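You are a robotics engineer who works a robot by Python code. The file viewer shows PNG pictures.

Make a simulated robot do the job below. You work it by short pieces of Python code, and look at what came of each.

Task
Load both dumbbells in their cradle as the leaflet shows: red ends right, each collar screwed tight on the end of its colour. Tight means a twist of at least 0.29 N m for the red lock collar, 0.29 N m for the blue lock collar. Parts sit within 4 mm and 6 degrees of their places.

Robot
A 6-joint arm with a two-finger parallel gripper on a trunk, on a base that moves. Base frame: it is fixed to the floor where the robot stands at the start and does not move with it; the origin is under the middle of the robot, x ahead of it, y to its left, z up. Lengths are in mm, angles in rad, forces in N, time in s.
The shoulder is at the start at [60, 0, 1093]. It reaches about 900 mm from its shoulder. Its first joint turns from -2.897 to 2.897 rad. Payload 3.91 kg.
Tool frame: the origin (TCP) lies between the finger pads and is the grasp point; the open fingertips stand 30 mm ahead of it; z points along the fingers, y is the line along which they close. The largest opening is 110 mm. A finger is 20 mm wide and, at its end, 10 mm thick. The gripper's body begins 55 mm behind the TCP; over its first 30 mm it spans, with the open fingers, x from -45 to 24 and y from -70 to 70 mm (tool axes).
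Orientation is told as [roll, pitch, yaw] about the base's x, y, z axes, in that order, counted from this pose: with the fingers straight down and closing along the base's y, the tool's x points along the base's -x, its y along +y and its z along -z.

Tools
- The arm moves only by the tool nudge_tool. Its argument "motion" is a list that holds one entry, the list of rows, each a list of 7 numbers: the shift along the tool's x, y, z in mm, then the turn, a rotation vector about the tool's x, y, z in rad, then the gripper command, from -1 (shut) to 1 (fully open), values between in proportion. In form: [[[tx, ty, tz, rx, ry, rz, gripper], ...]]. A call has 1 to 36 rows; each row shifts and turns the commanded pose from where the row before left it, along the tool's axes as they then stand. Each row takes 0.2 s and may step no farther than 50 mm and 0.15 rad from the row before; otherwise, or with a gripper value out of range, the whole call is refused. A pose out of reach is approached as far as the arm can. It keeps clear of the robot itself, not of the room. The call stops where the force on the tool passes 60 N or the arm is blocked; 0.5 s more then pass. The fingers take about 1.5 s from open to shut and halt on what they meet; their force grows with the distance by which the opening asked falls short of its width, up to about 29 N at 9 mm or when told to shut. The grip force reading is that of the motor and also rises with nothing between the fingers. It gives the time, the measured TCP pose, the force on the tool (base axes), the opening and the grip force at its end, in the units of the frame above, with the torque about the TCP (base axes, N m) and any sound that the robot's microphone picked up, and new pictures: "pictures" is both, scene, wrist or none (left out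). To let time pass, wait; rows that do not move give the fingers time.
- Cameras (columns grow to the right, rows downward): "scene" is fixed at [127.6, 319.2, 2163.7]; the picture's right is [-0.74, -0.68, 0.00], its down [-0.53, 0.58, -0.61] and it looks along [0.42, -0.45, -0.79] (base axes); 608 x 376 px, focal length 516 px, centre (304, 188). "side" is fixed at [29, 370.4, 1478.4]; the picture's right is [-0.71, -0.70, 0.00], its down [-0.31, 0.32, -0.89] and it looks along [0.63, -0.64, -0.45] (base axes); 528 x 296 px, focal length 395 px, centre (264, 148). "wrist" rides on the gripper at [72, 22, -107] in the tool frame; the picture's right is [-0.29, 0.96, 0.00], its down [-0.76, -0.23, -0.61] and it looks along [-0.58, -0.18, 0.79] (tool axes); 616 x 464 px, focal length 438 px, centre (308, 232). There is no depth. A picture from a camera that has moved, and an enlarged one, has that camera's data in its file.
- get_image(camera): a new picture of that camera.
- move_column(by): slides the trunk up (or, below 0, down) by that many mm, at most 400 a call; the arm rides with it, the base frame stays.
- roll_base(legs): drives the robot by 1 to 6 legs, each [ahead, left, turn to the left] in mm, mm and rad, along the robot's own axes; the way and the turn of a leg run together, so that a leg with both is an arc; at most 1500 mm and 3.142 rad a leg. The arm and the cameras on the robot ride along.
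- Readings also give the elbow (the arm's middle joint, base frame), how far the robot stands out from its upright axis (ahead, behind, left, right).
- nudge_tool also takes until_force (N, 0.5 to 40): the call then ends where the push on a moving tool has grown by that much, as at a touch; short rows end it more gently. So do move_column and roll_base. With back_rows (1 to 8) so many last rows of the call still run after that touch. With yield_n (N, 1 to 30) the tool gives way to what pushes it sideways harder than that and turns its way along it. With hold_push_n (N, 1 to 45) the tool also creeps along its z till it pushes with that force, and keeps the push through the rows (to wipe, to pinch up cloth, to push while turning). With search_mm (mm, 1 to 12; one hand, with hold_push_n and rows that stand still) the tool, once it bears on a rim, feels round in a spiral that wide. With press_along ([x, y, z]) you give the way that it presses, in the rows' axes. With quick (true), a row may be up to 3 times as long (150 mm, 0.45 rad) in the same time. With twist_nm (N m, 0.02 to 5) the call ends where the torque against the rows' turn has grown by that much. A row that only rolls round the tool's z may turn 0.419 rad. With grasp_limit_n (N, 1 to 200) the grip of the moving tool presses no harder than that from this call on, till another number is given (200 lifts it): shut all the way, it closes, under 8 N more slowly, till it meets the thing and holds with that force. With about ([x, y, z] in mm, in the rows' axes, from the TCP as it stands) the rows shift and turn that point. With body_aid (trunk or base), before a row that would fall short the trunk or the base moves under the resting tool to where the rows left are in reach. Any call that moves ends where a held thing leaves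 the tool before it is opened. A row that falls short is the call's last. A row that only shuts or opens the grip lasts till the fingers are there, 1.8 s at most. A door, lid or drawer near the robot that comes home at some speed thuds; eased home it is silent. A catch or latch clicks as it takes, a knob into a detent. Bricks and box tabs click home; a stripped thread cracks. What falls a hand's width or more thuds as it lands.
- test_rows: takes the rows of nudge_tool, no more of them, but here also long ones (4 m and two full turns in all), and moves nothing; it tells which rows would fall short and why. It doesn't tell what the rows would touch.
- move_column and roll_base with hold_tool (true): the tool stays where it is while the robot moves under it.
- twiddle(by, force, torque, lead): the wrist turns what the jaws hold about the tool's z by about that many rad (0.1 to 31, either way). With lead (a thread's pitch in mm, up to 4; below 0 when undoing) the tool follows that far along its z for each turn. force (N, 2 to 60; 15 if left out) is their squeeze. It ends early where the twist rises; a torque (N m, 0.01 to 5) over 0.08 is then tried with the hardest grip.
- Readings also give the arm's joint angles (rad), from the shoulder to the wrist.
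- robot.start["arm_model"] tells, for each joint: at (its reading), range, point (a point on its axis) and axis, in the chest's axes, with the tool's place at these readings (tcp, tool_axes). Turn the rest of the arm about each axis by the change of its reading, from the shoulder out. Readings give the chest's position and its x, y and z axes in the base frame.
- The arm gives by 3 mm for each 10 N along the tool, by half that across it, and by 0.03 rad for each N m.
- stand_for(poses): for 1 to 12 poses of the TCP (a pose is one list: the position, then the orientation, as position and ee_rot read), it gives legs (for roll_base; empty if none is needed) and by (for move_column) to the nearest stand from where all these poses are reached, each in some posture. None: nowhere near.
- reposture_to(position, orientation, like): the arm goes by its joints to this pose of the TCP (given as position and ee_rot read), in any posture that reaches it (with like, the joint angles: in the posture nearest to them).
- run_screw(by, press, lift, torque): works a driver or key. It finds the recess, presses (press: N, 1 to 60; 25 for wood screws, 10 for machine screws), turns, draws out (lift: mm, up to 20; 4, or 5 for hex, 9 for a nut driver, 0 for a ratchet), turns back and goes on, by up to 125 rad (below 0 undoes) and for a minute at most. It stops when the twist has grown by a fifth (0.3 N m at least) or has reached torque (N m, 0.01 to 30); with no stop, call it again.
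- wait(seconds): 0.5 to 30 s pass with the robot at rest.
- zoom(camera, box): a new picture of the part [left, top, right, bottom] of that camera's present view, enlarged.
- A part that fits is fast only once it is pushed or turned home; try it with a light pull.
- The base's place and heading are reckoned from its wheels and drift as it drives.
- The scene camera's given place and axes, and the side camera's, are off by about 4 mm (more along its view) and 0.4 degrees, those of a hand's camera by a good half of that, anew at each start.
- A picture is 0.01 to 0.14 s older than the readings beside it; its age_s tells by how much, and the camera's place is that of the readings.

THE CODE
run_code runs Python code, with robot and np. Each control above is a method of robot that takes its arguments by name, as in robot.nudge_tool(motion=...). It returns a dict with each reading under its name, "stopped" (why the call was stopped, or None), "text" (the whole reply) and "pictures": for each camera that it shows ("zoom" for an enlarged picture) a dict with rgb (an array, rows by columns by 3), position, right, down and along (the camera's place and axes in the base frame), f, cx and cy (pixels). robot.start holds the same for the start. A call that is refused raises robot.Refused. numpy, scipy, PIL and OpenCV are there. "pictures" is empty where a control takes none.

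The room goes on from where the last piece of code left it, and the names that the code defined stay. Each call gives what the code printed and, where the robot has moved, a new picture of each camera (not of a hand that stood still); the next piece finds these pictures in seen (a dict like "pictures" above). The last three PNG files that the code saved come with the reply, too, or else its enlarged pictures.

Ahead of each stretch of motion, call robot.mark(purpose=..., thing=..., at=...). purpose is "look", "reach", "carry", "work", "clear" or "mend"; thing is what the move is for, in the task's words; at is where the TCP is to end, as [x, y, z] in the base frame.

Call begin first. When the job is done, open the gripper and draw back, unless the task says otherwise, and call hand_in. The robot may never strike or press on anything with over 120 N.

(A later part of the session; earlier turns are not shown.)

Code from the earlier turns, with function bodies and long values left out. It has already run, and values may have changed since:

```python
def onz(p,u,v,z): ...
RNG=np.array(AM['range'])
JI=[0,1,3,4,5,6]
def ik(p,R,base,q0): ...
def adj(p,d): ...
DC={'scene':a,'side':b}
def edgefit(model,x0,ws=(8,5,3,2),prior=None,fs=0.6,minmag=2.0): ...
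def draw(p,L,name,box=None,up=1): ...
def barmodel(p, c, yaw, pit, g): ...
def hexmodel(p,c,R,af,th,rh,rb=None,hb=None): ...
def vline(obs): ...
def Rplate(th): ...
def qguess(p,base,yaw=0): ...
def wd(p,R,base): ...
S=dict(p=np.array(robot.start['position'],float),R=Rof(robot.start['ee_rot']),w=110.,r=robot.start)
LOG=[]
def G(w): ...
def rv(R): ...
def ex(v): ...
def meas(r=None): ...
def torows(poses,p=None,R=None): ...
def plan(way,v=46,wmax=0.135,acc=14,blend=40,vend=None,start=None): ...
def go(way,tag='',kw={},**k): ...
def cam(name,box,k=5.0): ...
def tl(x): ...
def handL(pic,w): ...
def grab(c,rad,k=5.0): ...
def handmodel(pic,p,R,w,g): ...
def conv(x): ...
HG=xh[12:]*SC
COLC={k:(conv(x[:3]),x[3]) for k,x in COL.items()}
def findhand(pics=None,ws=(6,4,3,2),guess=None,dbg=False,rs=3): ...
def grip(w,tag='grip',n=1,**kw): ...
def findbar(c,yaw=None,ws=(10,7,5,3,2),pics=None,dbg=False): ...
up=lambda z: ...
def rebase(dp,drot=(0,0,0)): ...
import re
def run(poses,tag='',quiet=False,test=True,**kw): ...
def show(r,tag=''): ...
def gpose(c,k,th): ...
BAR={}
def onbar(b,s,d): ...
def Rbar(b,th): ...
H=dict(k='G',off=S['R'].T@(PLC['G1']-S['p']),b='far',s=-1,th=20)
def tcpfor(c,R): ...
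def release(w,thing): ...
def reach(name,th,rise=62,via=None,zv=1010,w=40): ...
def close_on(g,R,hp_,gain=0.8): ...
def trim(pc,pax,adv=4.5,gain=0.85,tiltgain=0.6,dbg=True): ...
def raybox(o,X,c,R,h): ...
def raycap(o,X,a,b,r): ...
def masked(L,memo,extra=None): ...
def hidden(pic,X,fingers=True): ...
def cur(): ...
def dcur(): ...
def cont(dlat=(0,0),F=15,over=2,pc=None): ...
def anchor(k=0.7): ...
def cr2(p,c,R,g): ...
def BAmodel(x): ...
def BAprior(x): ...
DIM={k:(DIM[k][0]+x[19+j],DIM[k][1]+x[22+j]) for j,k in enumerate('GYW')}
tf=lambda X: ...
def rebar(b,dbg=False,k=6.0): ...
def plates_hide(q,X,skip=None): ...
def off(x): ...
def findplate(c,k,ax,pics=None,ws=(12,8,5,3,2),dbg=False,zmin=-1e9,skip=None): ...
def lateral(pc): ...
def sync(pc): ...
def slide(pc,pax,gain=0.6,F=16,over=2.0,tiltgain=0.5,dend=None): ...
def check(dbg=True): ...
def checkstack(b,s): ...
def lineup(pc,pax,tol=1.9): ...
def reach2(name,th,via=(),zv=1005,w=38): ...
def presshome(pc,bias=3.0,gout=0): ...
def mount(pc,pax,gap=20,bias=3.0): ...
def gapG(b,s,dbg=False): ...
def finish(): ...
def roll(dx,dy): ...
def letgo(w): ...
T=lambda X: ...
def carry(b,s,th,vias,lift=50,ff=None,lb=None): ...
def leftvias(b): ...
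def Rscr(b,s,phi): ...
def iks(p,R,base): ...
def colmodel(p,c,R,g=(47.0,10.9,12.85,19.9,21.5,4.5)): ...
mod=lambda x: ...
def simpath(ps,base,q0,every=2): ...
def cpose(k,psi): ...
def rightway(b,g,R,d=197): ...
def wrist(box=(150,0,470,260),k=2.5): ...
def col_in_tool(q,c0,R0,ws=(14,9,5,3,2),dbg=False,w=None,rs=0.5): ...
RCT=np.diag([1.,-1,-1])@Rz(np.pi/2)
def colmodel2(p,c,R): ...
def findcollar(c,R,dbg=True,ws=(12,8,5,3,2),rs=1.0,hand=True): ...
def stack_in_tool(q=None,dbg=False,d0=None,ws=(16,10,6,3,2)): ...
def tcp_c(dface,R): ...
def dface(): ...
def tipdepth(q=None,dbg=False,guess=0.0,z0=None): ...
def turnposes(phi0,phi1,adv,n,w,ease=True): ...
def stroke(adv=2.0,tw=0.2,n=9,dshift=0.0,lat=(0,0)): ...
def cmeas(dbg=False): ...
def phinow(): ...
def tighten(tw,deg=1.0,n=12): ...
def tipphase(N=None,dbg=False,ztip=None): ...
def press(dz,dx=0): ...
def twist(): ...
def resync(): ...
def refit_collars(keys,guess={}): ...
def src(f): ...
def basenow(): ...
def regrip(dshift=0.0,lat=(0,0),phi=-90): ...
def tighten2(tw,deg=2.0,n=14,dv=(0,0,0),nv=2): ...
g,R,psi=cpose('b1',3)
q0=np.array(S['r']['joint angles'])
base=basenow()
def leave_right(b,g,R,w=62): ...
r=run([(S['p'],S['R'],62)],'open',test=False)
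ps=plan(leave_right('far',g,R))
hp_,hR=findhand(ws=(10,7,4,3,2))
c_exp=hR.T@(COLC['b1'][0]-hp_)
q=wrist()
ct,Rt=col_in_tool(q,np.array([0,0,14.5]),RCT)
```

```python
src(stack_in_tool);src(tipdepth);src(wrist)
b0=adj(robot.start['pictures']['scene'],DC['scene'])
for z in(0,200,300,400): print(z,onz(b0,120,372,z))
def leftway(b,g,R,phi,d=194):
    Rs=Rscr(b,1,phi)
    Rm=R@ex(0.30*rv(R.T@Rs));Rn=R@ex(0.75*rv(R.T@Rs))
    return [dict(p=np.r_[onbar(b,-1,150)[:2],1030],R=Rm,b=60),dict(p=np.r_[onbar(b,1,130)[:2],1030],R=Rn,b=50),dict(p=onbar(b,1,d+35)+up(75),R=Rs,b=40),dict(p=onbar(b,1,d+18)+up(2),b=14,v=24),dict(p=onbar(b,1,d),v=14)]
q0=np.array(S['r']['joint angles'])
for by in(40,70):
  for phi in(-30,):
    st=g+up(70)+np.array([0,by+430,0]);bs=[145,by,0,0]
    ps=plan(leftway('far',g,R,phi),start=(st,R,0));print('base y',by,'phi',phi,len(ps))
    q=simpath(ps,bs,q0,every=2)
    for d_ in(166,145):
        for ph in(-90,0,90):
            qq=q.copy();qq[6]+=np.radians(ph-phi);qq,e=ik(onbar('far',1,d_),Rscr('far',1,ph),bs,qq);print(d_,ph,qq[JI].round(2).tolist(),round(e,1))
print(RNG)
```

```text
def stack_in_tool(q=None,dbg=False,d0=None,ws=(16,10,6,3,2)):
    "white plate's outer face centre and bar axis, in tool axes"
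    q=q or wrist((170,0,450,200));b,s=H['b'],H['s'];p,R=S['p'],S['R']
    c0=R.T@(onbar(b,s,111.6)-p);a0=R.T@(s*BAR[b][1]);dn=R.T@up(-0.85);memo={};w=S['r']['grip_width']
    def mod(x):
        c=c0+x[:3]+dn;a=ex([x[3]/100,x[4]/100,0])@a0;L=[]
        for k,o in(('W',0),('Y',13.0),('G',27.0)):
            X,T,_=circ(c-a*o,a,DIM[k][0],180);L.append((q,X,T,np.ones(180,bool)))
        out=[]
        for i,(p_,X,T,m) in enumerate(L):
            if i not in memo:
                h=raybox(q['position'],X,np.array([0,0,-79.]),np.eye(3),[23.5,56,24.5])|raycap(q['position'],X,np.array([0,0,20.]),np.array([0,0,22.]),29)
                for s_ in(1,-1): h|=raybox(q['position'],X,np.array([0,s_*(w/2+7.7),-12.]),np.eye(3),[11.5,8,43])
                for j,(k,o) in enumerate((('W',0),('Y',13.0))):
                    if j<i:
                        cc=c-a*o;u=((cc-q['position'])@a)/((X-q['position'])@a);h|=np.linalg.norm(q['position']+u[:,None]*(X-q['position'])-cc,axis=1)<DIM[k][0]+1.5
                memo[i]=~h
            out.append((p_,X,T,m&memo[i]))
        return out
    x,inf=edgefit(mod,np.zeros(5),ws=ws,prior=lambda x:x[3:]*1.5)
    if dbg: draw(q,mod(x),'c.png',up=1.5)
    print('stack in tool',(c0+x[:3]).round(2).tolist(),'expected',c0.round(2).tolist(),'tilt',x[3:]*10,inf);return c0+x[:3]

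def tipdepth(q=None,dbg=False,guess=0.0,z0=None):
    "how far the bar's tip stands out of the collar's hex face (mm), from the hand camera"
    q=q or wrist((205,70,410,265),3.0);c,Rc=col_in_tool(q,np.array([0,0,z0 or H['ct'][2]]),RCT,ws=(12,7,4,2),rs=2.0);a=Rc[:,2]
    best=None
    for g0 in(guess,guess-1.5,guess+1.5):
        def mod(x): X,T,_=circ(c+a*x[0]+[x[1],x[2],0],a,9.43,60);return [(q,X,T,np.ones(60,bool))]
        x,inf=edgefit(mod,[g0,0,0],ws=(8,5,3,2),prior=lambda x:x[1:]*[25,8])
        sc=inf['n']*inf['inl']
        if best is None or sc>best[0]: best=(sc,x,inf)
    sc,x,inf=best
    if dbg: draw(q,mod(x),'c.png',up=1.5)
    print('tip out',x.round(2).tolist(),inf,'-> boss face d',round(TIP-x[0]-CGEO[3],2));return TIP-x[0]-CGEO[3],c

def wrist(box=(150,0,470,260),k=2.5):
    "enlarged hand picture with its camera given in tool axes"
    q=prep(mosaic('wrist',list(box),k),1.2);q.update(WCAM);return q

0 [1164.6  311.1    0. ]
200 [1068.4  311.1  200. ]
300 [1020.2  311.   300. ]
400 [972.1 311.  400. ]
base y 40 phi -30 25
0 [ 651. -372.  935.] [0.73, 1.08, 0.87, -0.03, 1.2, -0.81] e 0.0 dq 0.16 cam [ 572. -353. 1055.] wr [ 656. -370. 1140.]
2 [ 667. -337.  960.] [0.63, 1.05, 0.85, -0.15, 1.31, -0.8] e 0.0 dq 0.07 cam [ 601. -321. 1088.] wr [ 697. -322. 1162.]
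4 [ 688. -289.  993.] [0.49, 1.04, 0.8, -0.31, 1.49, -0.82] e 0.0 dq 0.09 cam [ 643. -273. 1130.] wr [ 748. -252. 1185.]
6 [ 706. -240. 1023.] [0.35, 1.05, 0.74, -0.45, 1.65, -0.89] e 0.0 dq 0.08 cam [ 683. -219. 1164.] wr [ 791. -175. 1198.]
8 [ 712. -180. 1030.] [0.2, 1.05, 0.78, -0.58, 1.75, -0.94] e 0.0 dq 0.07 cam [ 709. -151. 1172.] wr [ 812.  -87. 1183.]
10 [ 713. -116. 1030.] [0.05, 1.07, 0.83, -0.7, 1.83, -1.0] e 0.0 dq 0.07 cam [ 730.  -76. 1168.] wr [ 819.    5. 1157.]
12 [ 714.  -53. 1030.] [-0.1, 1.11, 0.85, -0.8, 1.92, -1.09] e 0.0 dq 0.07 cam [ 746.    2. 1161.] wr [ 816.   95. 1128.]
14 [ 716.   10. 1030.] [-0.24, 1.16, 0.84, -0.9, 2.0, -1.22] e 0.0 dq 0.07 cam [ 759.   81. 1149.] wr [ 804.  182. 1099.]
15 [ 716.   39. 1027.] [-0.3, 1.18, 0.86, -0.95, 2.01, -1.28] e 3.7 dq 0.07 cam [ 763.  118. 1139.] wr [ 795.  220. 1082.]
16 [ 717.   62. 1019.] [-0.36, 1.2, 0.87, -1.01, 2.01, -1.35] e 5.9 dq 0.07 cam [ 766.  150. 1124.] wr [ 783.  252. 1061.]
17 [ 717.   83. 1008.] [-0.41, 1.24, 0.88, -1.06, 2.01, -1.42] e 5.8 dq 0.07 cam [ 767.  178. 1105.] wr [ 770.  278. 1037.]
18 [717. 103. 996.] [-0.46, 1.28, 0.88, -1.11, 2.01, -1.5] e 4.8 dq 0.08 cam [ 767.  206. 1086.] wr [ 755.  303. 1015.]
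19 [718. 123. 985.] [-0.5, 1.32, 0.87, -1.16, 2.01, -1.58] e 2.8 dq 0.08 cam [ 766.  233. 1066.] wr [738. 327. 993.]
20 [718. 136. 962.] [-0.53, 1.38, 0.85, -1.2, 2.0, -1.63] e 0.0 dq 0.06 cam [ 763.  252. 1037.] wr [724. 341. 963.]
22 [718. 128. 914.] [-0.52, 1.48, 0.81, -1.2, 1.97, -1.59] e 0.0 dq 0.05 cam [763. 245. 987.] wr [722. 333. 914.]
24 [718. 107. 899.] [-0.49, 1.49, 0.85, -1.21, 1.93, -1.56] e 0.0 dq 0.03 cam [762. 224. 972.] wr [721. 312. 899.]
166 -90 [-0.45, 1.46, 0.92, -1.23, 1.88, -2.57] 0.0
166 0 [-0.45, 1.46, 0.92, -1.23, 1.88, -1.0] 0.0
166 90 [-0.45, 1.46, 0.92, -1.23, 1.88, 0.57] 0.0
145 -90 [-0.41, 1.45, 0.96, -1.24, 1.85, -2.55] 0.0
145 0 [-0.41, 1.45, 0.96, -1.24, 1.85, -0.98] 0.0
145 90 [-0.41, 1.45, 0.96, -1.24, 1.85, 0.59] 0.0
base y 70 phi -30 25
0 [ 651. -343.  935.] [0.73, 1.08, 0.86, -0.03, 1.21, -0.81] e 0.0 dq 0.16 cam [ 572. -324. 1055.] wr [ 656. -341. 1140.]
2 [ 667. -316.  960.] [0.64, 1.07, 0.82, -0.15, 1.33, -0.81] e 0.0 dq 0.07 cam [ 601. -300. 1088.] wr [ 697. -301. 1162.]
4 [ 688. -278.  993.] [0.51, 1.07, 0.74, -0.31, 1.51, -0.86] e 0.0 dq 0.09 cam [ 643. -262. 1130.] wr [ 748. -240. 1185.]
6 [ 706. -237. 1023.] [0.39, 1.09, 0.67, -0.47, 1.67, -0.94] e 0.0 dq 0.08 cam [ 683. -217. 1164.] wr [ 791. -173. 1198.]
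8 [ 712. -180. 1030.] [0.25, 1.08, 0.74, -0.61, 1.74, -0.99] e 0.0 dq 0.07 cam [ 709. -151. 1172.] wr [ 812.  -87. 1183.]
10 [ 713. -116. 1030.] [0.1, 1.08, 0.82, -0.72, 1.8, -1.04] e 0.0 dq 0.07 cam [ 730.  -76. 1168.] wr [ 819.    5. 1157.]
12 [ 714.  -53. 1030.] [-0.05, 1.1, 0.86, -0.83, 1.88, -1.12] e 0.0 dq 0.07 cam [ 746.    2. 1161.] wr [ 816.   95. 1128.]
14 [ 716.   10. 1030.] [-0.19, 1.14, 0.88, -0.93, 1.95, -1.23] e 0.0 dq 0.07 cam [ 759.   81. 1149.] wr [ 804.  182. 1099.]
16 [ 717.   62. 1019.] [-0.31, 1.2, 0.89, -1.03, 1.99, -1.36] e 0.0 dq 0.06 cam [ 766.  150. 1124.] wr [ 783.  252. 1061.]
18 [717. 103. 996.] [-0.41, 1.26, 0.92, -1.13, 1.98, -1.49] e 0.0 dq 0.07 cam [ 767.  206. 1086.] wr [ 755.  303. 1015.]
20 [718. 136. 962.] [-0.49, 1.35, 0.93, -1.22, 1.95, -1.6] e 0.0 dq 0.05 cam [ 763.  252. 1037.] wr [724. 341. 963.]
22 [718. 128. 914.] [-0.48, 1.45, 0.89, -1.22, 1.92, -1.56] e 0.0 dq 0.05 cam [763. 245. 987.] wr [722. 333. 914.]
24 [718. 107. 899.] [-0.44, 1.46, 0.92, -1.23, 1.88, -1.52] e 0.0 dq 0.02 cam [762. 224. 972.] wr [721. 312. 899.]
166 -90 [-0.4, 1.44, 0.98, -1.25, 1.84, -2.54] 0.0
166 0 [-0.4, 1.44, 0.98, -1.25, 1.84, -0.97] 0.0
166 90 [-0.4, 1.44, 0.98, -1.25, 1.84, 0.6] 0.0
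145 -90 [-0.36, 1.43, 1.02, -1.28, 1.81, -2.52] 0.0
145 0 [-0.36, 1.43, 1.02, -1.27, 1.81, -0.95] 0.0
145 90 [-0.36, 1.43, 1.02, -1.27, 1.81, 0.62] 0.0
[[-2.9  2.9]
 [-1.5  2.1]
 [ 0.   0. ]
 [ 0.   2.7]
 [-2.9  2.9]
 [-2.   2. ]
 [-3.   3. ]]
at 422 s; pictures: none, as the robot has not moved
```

```python
print(DIM)
def Rleft(b,tilt,phi):
    "tool pointing down (tilt 0) ... pointing right along the bar (tilt 90), rolled by phi"
    a=np.cross(BAR[b][1],[0,0,1.]);a/=np.linalg.norm(a)
    R=ex(a*np.radians(90-tilt))@Rscr(b,1,phi)
    if tilt<90 and R[2,2]>0: R=ex(-a*np.radians(90-tilt))@Rscr(b,1,phi)
    return R
def phi_of(b,R,near=90):
    ph=np.degrees(rv(Rleft(b,0,0).T@R)[2]);return ph+360*np.round((near-ph)/360)
ZC=1045;TC=70
def carrypose(b,phi): return np.r_[onbar(b,1,226)[:2],ZC],Rleft(b,TC,phi)
def to_carry(b,g,R,phi,dy,near=90,n=4):
    p1,R1=carrypose(b,phi);p1=p1-[0,dy,0];ph0=phi_of(b,R,near);p0=g+up(62);way=[dict(p=p0,b=30,v=26)]
    for i in range(1,n+1):
        t=i/n;way.append(dict(p=p0+(p1-p0)*t,R=Rleft(b,TC*t,ph0+(phi-ph0)*t),b=60))
    return way
def left_in(b,phi,d=194):
    Rs=Rscr(b,1,phi)
    return [dict(p=onbar(b,1,d+24)+up(20),R=Rs,b=20),dict(p=onbar(b,1,d+14)+up(1),b=8,v=20),dict(p=onbar(b,1,d),v=12)]
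print('phi0',phi_of('far',R))
by=70;dy=by+430
for phi in(-30,-90):
    ps=plan(to_carry('far',g,R,phi,dy),start=(g,R,0));print('phi',phi,len(ps))
    q=simpath(ps,basenow(),q0,every=2)
    p1,R1=carrypose('far',phi);ps=plan(left_in('far',phi),start=(p1,R1,0));print(len(ps))
    q=simpath(ps,[145,by,0,0],q,every=2)
```

```text
{'G': (np.float64(57.46754476835016), np.float64(14.633326897071179)), 'Y': (np.float64(51.385086113776744), np.float64(13.935398642227934)), 'W': (np.float64(44.474379223173436), np.float64(12.929457851080592))}
phi0 102.5809754575122
phi -30 24
0 [ 648. -849.  873.] [0.75, 1.18, 0.88, -0.0, 1.09, -0.81] e 0.0 dq 0.07 cam [ 566. -829.  991.] wr [ 648. -849. 1078.]
2 [ 650. -838.  924.] [0.73, 1.07, 0.92, -0.03, 1.14, -0.83] e 0.0 dq 0.07 cam [ 568. -819. 1042.] wr [ 651. -833. 1129.]
4 [ 657. -790.  937.] [0.62, 0.96, 1.11, -0.16, 1.01, -0.88] e 0.0 dq 0.09 cam [ 575. -776. 1057.] wr [ 662. -760. 1140.]
6 [ 664. -741.  950.] [0.5, 0.87, 1.26, -0.31, 0.92, -0.89] e 0.0 dq 0.08 cam [ 585. -732. 1071.] wr [ 667. -687. 1147.]
8 [ 671. -692.  962.] [0.36, 0.81, 1.36, -0.48, 0.91, -0.88] e 0.0 dq 0.09 cam [ 600. -685. 1088.] wr [ 676. -614. 1151.]
10 [ 678. -644.  974.] [0.22, 0.78, 1.41, -0.64, 0.95, -0.87] e 0.0 dq 0.07 cam [ 619. -635. 1106.] wr [ 684. -543. 1153.]
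12 [ 685. -595.  986.] [0.08, 0.77, 1.44, -0.76, 1.05, -0.91] e 0.0 dq 0.07 cam [ 640. -580. 1124.] wr [ 690. -473. 1151.]
14 [ 692. -546.  999.] [-0.06, 0.8, 1.4, -0.83, 1.19, -1.01] e 0.0 dq 0.08 cam [ 666. -522. 1139.] wr [ 699. -405. 1147.]
16 [ 699. -497. 1011.] [-0.19, 0.83, 1.35, -0.89, 1.34, -1.14] e 0.0 dq 0.07 cam [ 691. -459. 1151.] wr [ 704. -339. 1141.]
18 [ 706. -448. 1023.] [-0.31, 0.9, 1.26, -0.92, 1.51, -1.32] e 0.0 dq 0.1 cam [ 718. -394. 1157.] wr [ 713. -276. 1133.]
20 [ 713. -400. 1035.] [-0.41, 0.98, 1.14, -0.97, 1.68, -1.54] e 0.0 dq 0.11 cam [ 745. -329. 1158.] wr [ 720. -215. 1124.]
22 [ 717. -367. 1044.] [-0.47, 1.03, 1.05, -1.01, 1.78, -1.7] e 0.0 dq 0.07 cam [ 760. -284. 1155.] wr [ 722. -175. 1116.]
23 [ 718. -361. 1045.] [-0.48, 1.04, 1.04, -1.02, 1.79, -1.73] e 0.0 dq 0.03 cam [ 762. -276. 1154.] wr [ 722. -169. 1115.]
7
0 [ 718.  138. 1032.] [-0.48, 1.07, 1.04, -1.04, 1.8, -1.7] e 0.0 dq 0.03 cam [ 762.  227. 1138.] wr [ 722.  333. 1096.]
2 [718. 134. 968.] [-0.48, 1.27, 0.98, -1.14, 1.86, -1.61] e 0.0 dq 0.12 cam [ 763.  240. 1056.] wr [722. 337. 995.]
4 [718. 127. 913.] [-0.48, 1.45, 0.89, -1.21, 1.92, -1.55] e 0.0 dq 0.07 cam [763. 244. 986.] wr [722. 332. 913.]
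6 [718. 107. 899.] [-0.44, 1.46, 0.92, -1.23, 1.88, -1.52] e 0.0 dq 0.02 cam [762. 224. 972.] wr [721. 312. 899.]
phi -90 31
0 [ 648. -849.  873.] [0.75, 1.18, 0.88, -0.0, 1.09, -0.81] e 0.0 dq 0.07 cam [ 566. -829.  991.] wr [ 648. -849. 1078.]
2 [ 650. -840.  924.] [0.73, 1.08, 0.91, -0.02, 1.15, -0.84] e 0.0 dq 0.06 cam [ 567. -823. 1042.] wr [ 651. -836. 1129.]
4 [ 655. -805.  934.] [0.65, 1.0, 1.05, -0.12, 1.06, -0.96] e 0.0 dq 0.07 cam [ 574. -797. 1054.] wr [ 661. -782. 1137.]
6 [ 660. -769.  943.] [0.56, 0.92, 1.17, -0.23, 0.98, -1.05] e 0.0 dq 0.06 cam [ 584. -770. 1066.] wr [ 667. -728. 1143.]
8 [ 665. -733.  952.] [0.48, 0.86, 1.28, -0.34, 0.91, -1.14] e 0.0 dq 0.06 cam [ 596. -742. 1079.] wr [ 669. -674. 1148.]
10 [ 670. -696.  961.] [0.37, 0.82, 1.35, -0.47, 0.91, -1.21] e 0.0 dq 0.06 cam [ 616. -709. 1095.] wr [ 677. -620. 1151.]
12 [ 675. -660.  970.] [0.27, 0.79, 1.39, -0.58, 0.95, -1.28] e 0.0 dq 0.06 cam [ 639. -672. 1110.] wr [ 684. -567. 1152.]
14 [ 680. -624.  979.] [0.17, 0.78, 1.43, -0.69, 0.99, -1.36] e 0.0 dq 0.05 cam [ 662. -630. 1123.] wr [ 686. -515. 1152.]
16 [ 686. -588.  988.] [0.06, 0.78, 1.43, -0.77, 1.07, -1.48] e 0.0 dq 0.06 cam [ 688. -584. 1133.] wr [ 691. -464. 1151.]
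18 [ 691. -552.  997.] [-0.04, 0.8, 1.4, -0.81, 1.18, -1.63] e 0.0 dq 0.08 cam [ 716. -534. 1139.] wr [ 700. -414. 1148.]
20 [ 696. -516. 1006.] [-0.14, 0.82, 1.37, -0.86, 1.29, -1.8] e 0.0 dq 0.08 cam [ 741. -480. 1139.] wr [ 704. -364. 1144.]
22 [ 701. -480. 1015.] [-0.23, 0.85, 1.33, -0.9, 1.39, -1.99] e 0.0 dq 0.1 cam [ 762. -425. 1135.] wr [ 707. -317. 1139.]
24 [ 706. -444. 1024.] [-0.31, 0.91, 1.24, -0.92, 1.53, -2.21] e 0.0 dq 0.11 cam [ 782. -371. 1124.] wr [ 715. -270. 1133.]
26 [ 711. -408. 1033.] [-0.39, 0.97, 1.15, -0.95, 1.66, -2.45] e 0.0 dq 0.12 cam [ 797. -318. 1109.] wr [ 721. -225. 1125.]
28 [ 716. -375. 1042.] [-0.45, 1.02, 1.07, -0.99, 1.76, -2.68] e 0.0 dq 0.1 cam [ 804. -271. 1092.] wr [ 722. -185. 1118.]
30 [ 718. -361. 1045.] [-0.48, 1.04, 1.04, -1.02, 1.79, -2.78] e 0.0 dq 0.03 cam [ 805. -252. 1085.] wr [ 722. -169. 1115.]
7
0 [ 718.  138. 1032.] [-0.48, 1.07, 1.04, -1.04, 1.8, -2.75] e 0.0 dq 0.03 cam [ 805.  249. 1069.] wr [ 722.  333. 1096.]
2 [718. 134. 968.] [-0.48, 1.27, 0.98, -1.14, 1.86, -2.65] e 0.0 dq 0.12 cam [805. 249. 983.] wr [722. 337. 995.]
4 [718. 127. 913.] [-0.48, 1.45, 0.89, -1.21, 1.92, -2.6] e 0.0 dq 0.07 cam [805. 244. 913.] wr [722. 332. 913.]
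6 [718. 107. 899.] [-0.44, 1.46, 0.92, -1.23, 1.88, -2.57] e 0.0 dq 0.02 cam [804. 223. 899.] wr [721. 312. 899.]
at 422 s; pictures: none, as the robot has not moved
```

```python
corr=R@np.array([0.6*ct[0],0.5*ct[1],0.6*(ct[2]-14.0)]);rebase(-corr)
r=run([(g,R,56),(g,R,52),(g,R,0)],'grip',test=False)
assert 44.5<r['grip_width']<48
q=wrist();ct,Rt=col_in_tool(q,np.array([0.5,0,14.0]),RCT,dbg=True)
H.clear();H.update(k='C',b='far',s=1,ct=ct.copy())
if np.abs(ct[:2]).max()<2.0 and 12<ct[2]<16:
    robot.mark(purpose='carry',thing='blue lock collar',at=[float(v) for v in onbar('far',1,166)])
    go(to_carry('far',g,R,-30,500),'carry')
    hp_,hR=findhand(ws=(10,7,4,3,2))
```

```text
grip t 424.3 aim [ 648.4 -848.6  860.6] read-aim [-5.8  1.2  4.4] mrad [-4. -4. -1.] F [-0.3, 0.9, -0.2] M [0.02, 0.03, -0.03] w 46.4 28.7 | stop: None | []
collar in tool [0.78, 0.19, 14.22] mrad [-7.  11.9 -2.9] {'n': 75, 'med': 0.18, 'inl': 0.96}
carry t 430.2 aim [ 718.1 -361.3 1045. ] read-aim [-4.1 -0.6  4.8] mrad [-3. -3. -4.] F [0.3, -0.3, -1.2] M [0.02, -0.01, 0.02] w 46.4 28.4 | stop: None | []
hand - aim [0.03, -1.65, -0.57] mrad [-4.9 -5.9 -1.2] {'n': 119, 'med': 0.29, 'inl': 0.92}
at 430 s; pictures: scene, wrist, side, c.png
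```

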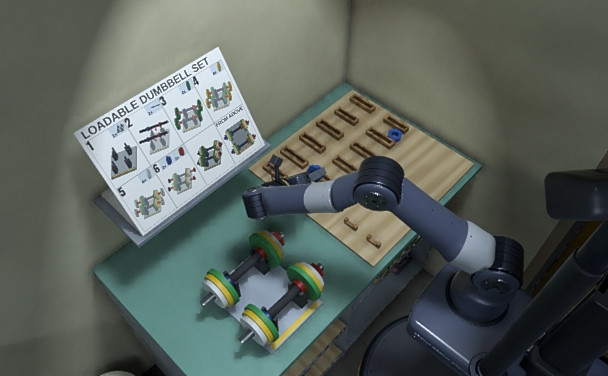

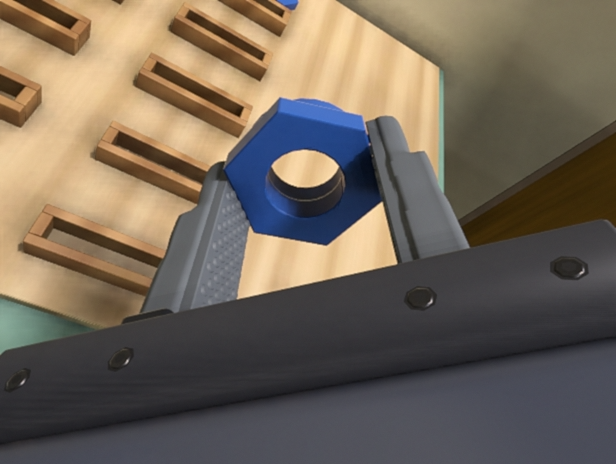

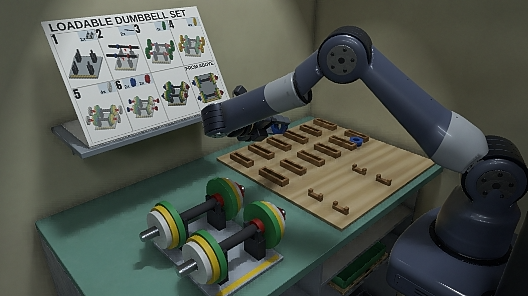

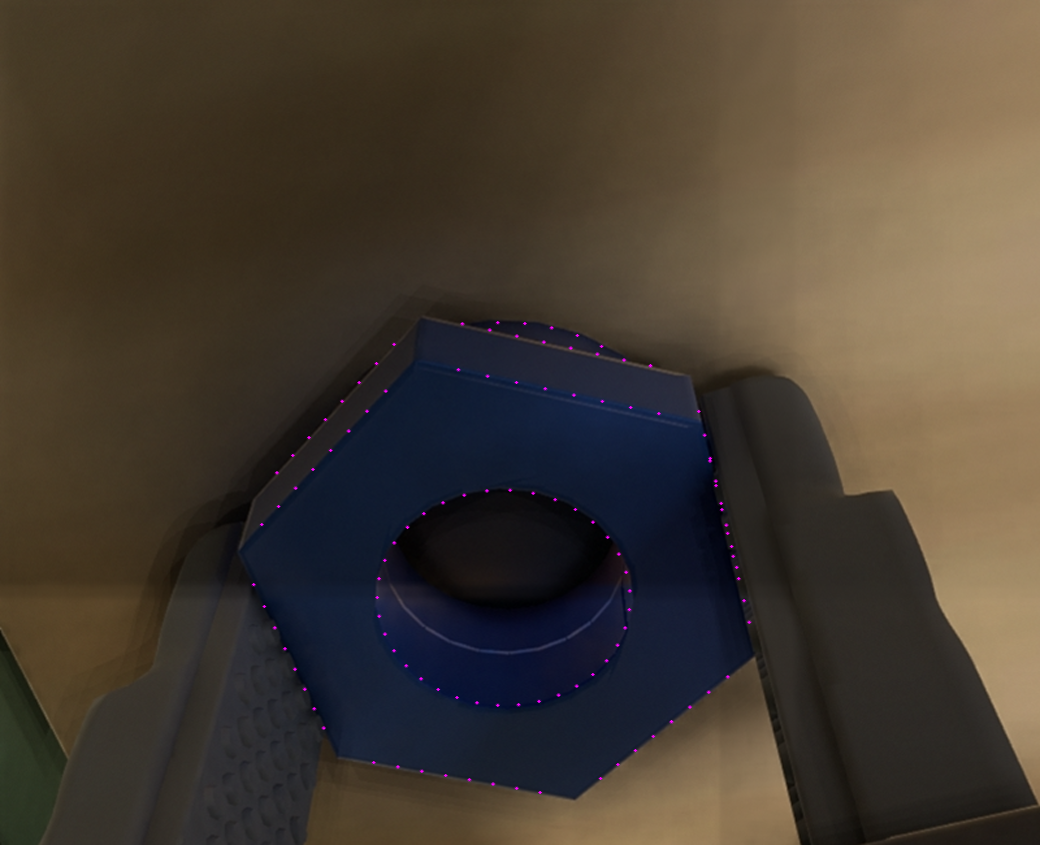

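```python
rebase(0.6*(hp_-S['p']))
r=roll(2,500)
hp_,hR=findhand(ws=(24,16,10,7,4,3,2),dbg=True)
```

```text
roll t 433.3 aim [ 729.3  150.  1042.5] read-aim [-4.2  0.4  5.1] mrad [ 1. -1. -2.] F [0.1, -0.3, -1.2] M [0.0, 0.0, -0.01] w 46.4 28.7 | stop: None | []
[153.3, 85.6, -0.009] [629.0, 296.0, 316.0, 296.0] turned -0.0035
Traceback (most recent call last):
  File "code117", line 3, in <module>
    hp_,hR=findhand(ws=(24,16,10,7,4,3,2),dbg=True)
           ~~~~~~~~^^^^^^^^^^^^^^^^^^^^^^^^^^^^^^^^
  File "code22", line 17, in findhand
    x,inf=edgefit(mod,np.zeros(6),ws=ws,prior=lambda x:x[3:]*rs,minmag=1.5)
          ~~~~~~~^^^^^^^^^^^^^^^^^^^^^^^^^^^^^^^^^^^^^^^^^^^^^^^^^^^^^^^^^^
  File "code9", line 31, in edgefit
    s=least_squares(f,x,loss='cauchy',f_scale=max(fs,w/4),x_scale='jac');x=s.x
ValueError: could not broadcast input array from shape (150,) into shape (176,)
at 433 s; pictures: scene, wrist, side, 1504_zoom.png, 1506_zoom.png, 1507_zoom.png
```

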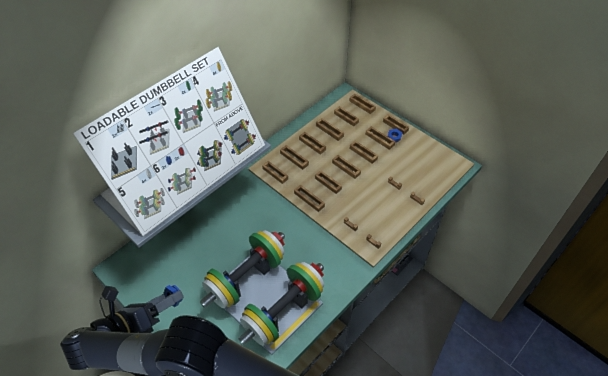

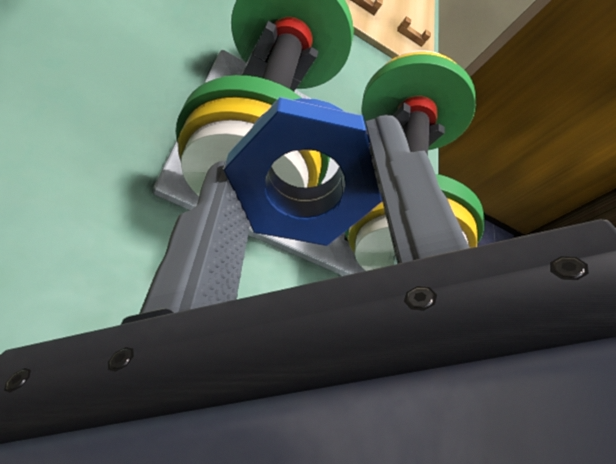

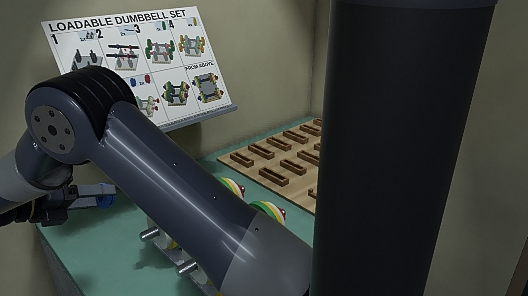

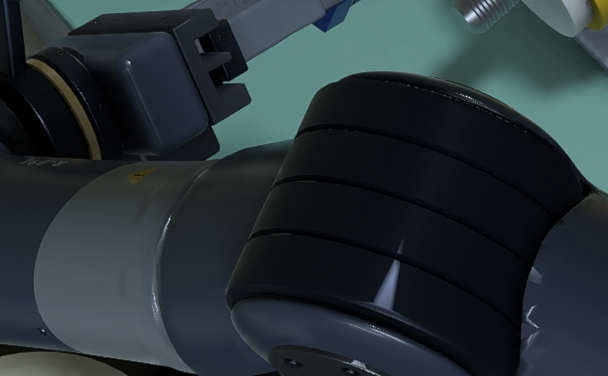

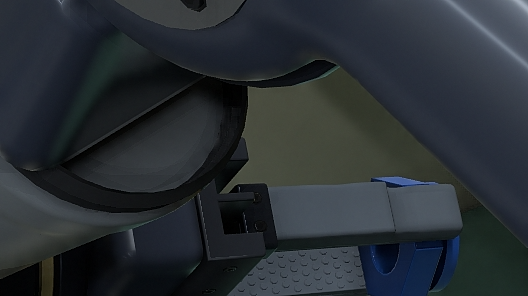

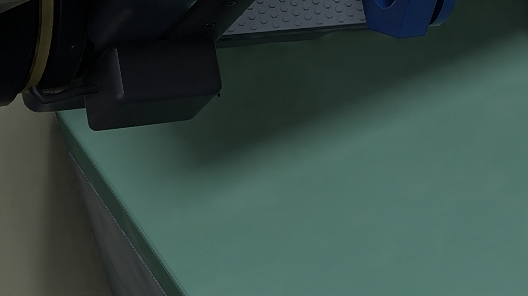

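```python
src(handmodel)
p,R_=S['p'].copy(),S['R'].copy();w=S['r']['grip_width']
pics=grab(p-25*R_[:,2],95)
L=sum([handmodel(q,p,R_,w,HG) for q in pics],[])
draw(pics[0],L,'a.png',up=2);draw(pics[1],L,'b.png',up=2)
```

```text
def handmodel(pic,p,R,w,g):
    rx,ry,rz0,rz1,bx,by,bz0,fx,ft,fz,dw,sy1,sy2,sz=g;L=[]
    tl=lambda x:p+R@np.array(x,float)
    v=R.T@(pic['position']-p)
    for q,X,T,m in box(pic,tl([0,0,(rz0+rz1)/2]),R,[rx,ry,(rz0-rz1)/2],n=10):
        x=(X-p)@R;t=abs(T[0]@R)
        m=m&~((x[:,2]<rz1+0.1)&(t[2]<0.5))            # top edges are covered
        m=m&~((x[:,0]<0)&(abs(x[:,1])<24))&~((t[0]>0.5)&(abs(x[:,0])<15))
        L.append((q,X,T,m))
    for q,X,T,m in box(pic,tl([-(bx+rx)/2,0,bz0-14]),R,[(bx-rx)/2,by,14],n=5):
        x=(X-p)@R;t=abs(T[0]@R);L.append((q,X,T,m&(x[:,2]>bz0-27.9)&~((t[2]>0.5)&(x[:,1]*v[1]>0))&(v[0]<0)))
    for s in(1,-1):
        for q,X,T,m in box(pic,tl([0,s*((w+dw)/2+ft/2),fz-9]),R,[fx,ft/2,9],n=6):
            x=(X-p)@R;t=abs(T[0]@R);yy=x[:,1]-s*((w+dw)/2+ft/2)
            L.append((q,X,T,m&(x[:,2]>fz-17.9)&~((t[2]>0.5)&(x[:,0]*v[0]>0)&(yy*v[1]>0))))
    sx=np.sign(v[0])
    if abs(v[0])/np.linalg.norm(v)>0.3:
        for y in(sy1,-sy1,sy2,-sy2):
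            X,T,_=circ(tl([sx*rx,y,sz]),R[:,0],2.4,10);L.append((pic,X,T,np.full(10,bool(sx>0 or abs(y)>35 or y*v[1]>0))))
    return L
at 433 s; pictures: a.png, b.png
```

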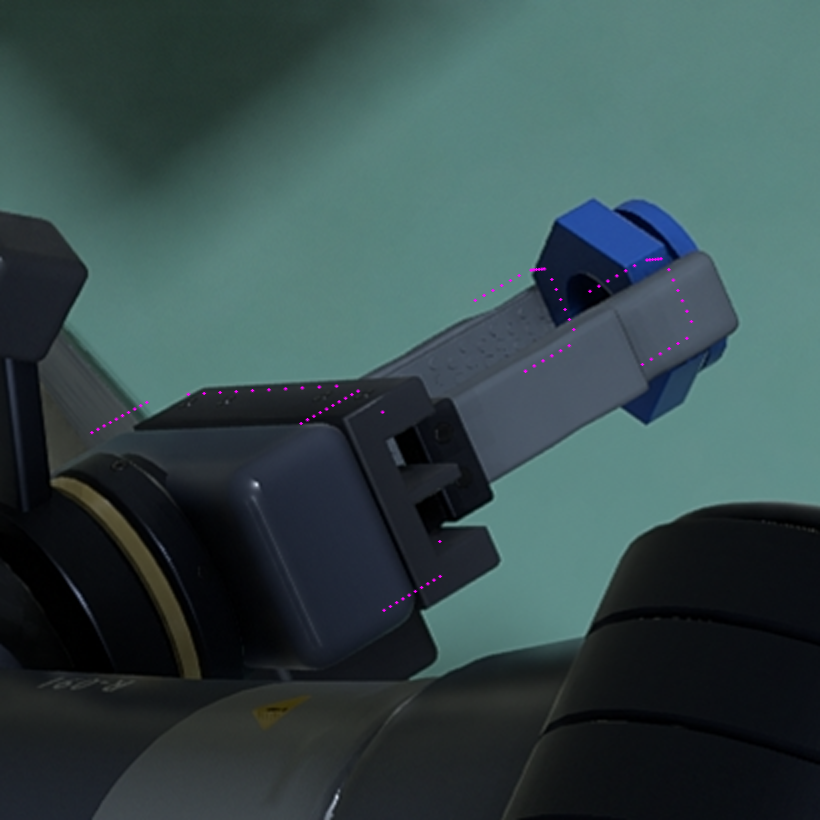

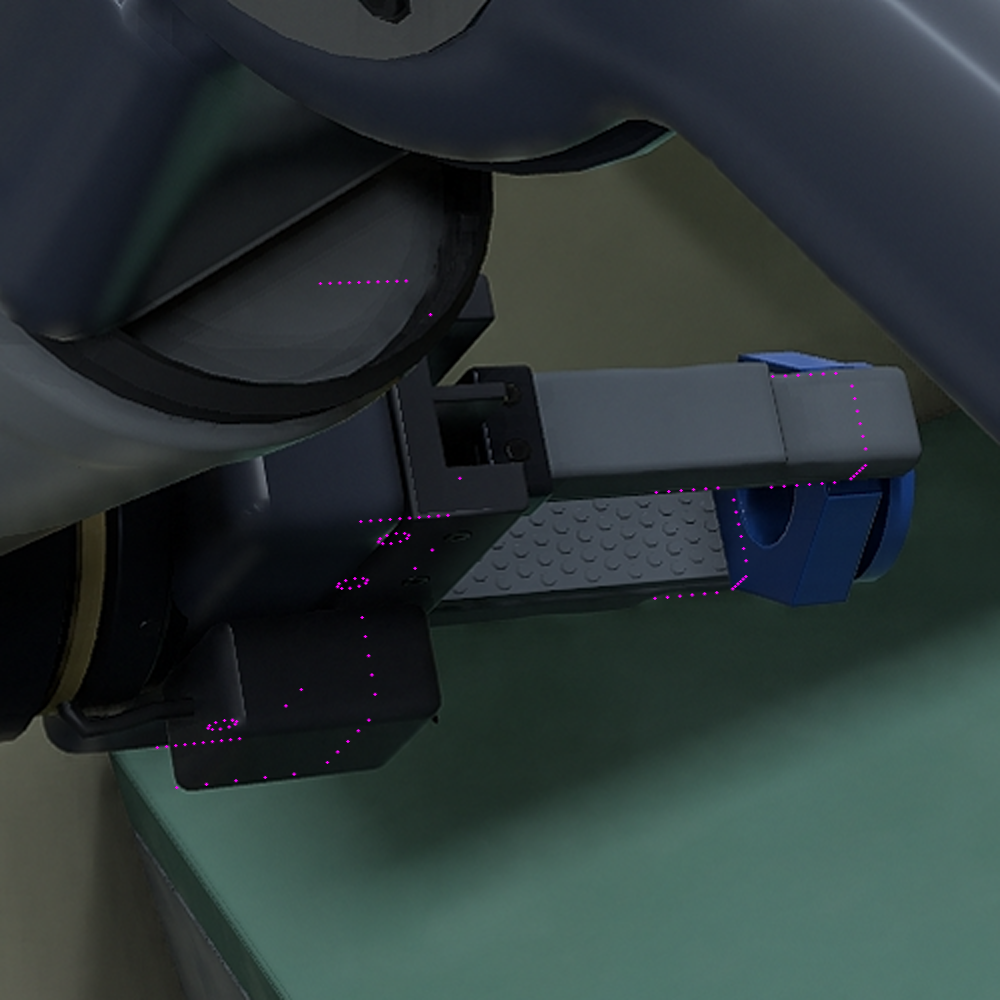

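```python
def findhand2(guess,ws=(10,7,4,3,2),rs=3,dbg=True,fixrot=False):
    p,R=guess;w=S['r']['grip_width'];pics=grab(p-25*R[:,2],95)
    L0=sum([handmodel(q,p,R,w,HG) for q in pics],[])
    def mod(x):
        D=ex(x[3:]/100);return [(q,(X-p)@D.T+p+x[:3],T@D.T,m) for q,X,T,m in L0]
    x,inf=edgefit(mod,np.zeros(6),ws=ws,prior=lambda x:x[3:]*rs,minmag=1.5)
    if dbg: draw(pics[0],mod(x),'a.png',up=2);draw(pics[1],mod(x),'b.png',up=2)
    p1,R1=p+x[:3],ex(x[3:]/100)@R
    print('hand - aim',(p1-S['p']).round(2).tolist(),'mrad',rv(R1@S['R'].T)*1000,inf);return p1,R1
hp_,hR=findhand2((S['p']+[-4,-12,0],S['R']),ws=(14,10,7,4,3,2))
hp_,hR=findhand2((hp_,hR),ws=(5,3,2),rs=1)
cc,cR,d=findcollar(hp_+hR@ct,hR@RCT,dbg=False,ws=(5,3,2),rs=3);print(cc-(S['p']+S['R']@ct))
```

```text
hand - aim [-5.89, -8.52, -0.58] mrad [-1.1  3.6  1. ] {'n': 134, 'med': 0.41, 'inl': 0.85}
hand - aim [-6.33, -8.58, -0.08] mrad [-10.9   7.6  -8.1] {'n': 127, 'med': 0.32, 'inl': 0.79}
collar boss face d 196.38 lateral [3.98, 0.02, 133.23] tilt mrad [332.7  -6.4  -5.5] {'n': 121, 'med': 0.2, 'inl': 0.95}
[-7.4 -8.4  1.1]
at 433 s; pictures: a.png, b.png
```

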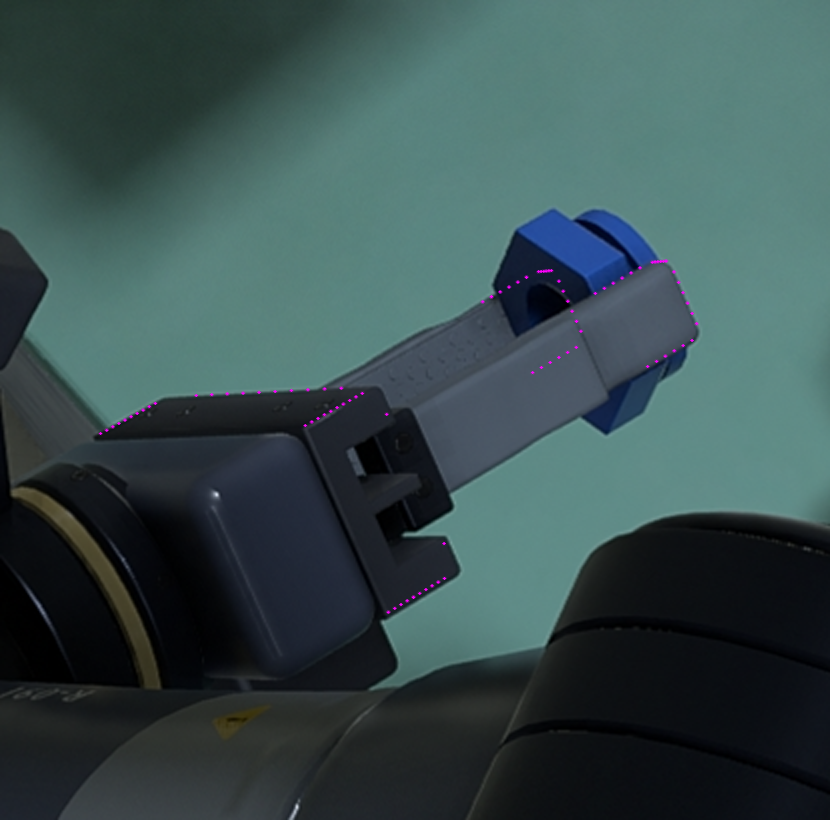

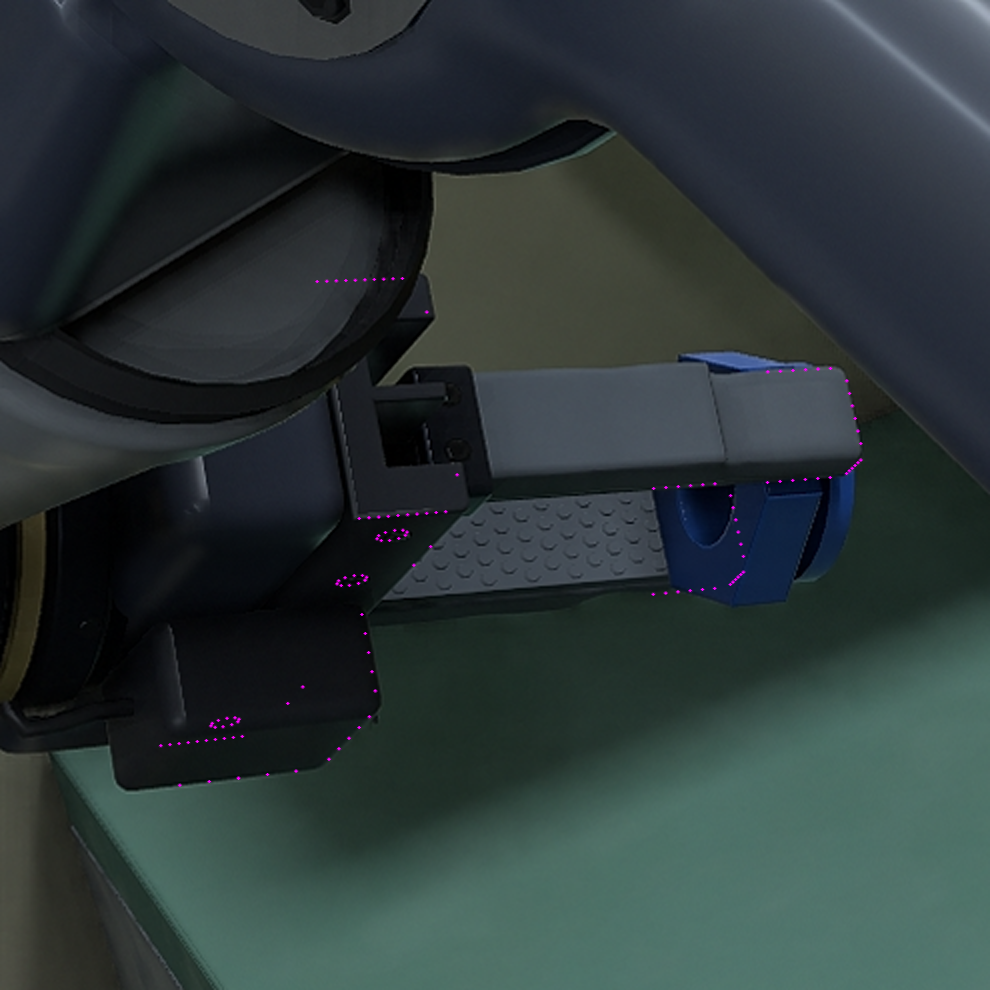

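```python
rebase([-6.6,-8.5,0.3],[-0.003,0.002,-0.003])
go(left_in('far',-30,d=194),'down to the bar')
cc,cR,d=findcollar(S['p']+S['R']@ct,S['R']@RCT,ws=(10,6,4,2),rs=2)
print('collar - book',cc-(S['p']+S['R']@ct))
st=stack_in_tool(dbg=True)
q=wrist();ct2,_=col_in_tool(q,ct,RCT)
print('bar axis - collar, world',S['R']@np.r_[(st-ct2)[:2],0],'boss face d',111.6+st[2]-ct2[2]-20.1)
```

```text
down to the bar t 435.7 aim [717.5 106.7 899.4] read-aim [0.2 8.7 7.7] mrad [ 6. -5. -3.] F [-0.4, -0.2, -1.0] M [0.06, -0.01, -0.02] w 46.4 28.5 | stop: None | []
collar boss face d 160.31 lateral [-3.12, -0.02, 5.27] tilt mrad [ 0.7 -0.   0.7] {'n': 79, 'med': 0.15, 'inl': 1.0}
collar - book [-3.6  0.7  4.6]
stack in tool [0.61, -1.74, 86.59] expected [-0.0, 0.0, 82.4] tilt [ 10.6 -88.1] {'n': 69, 'med': 0.46, 'inl': 0.75}
collar in tool [0.75, 0.12, 14.34] mrad [-12.   10.3  -4.7] {'n': 64, 'med': 0.24, 'inl': 0.84}
bar axis - collar, world [ 1.2 -0.  -1.4] boss face d 163.74525199747106
at 436 s; pictures: scene, wrist, side, a.png, b.png, c.png
```

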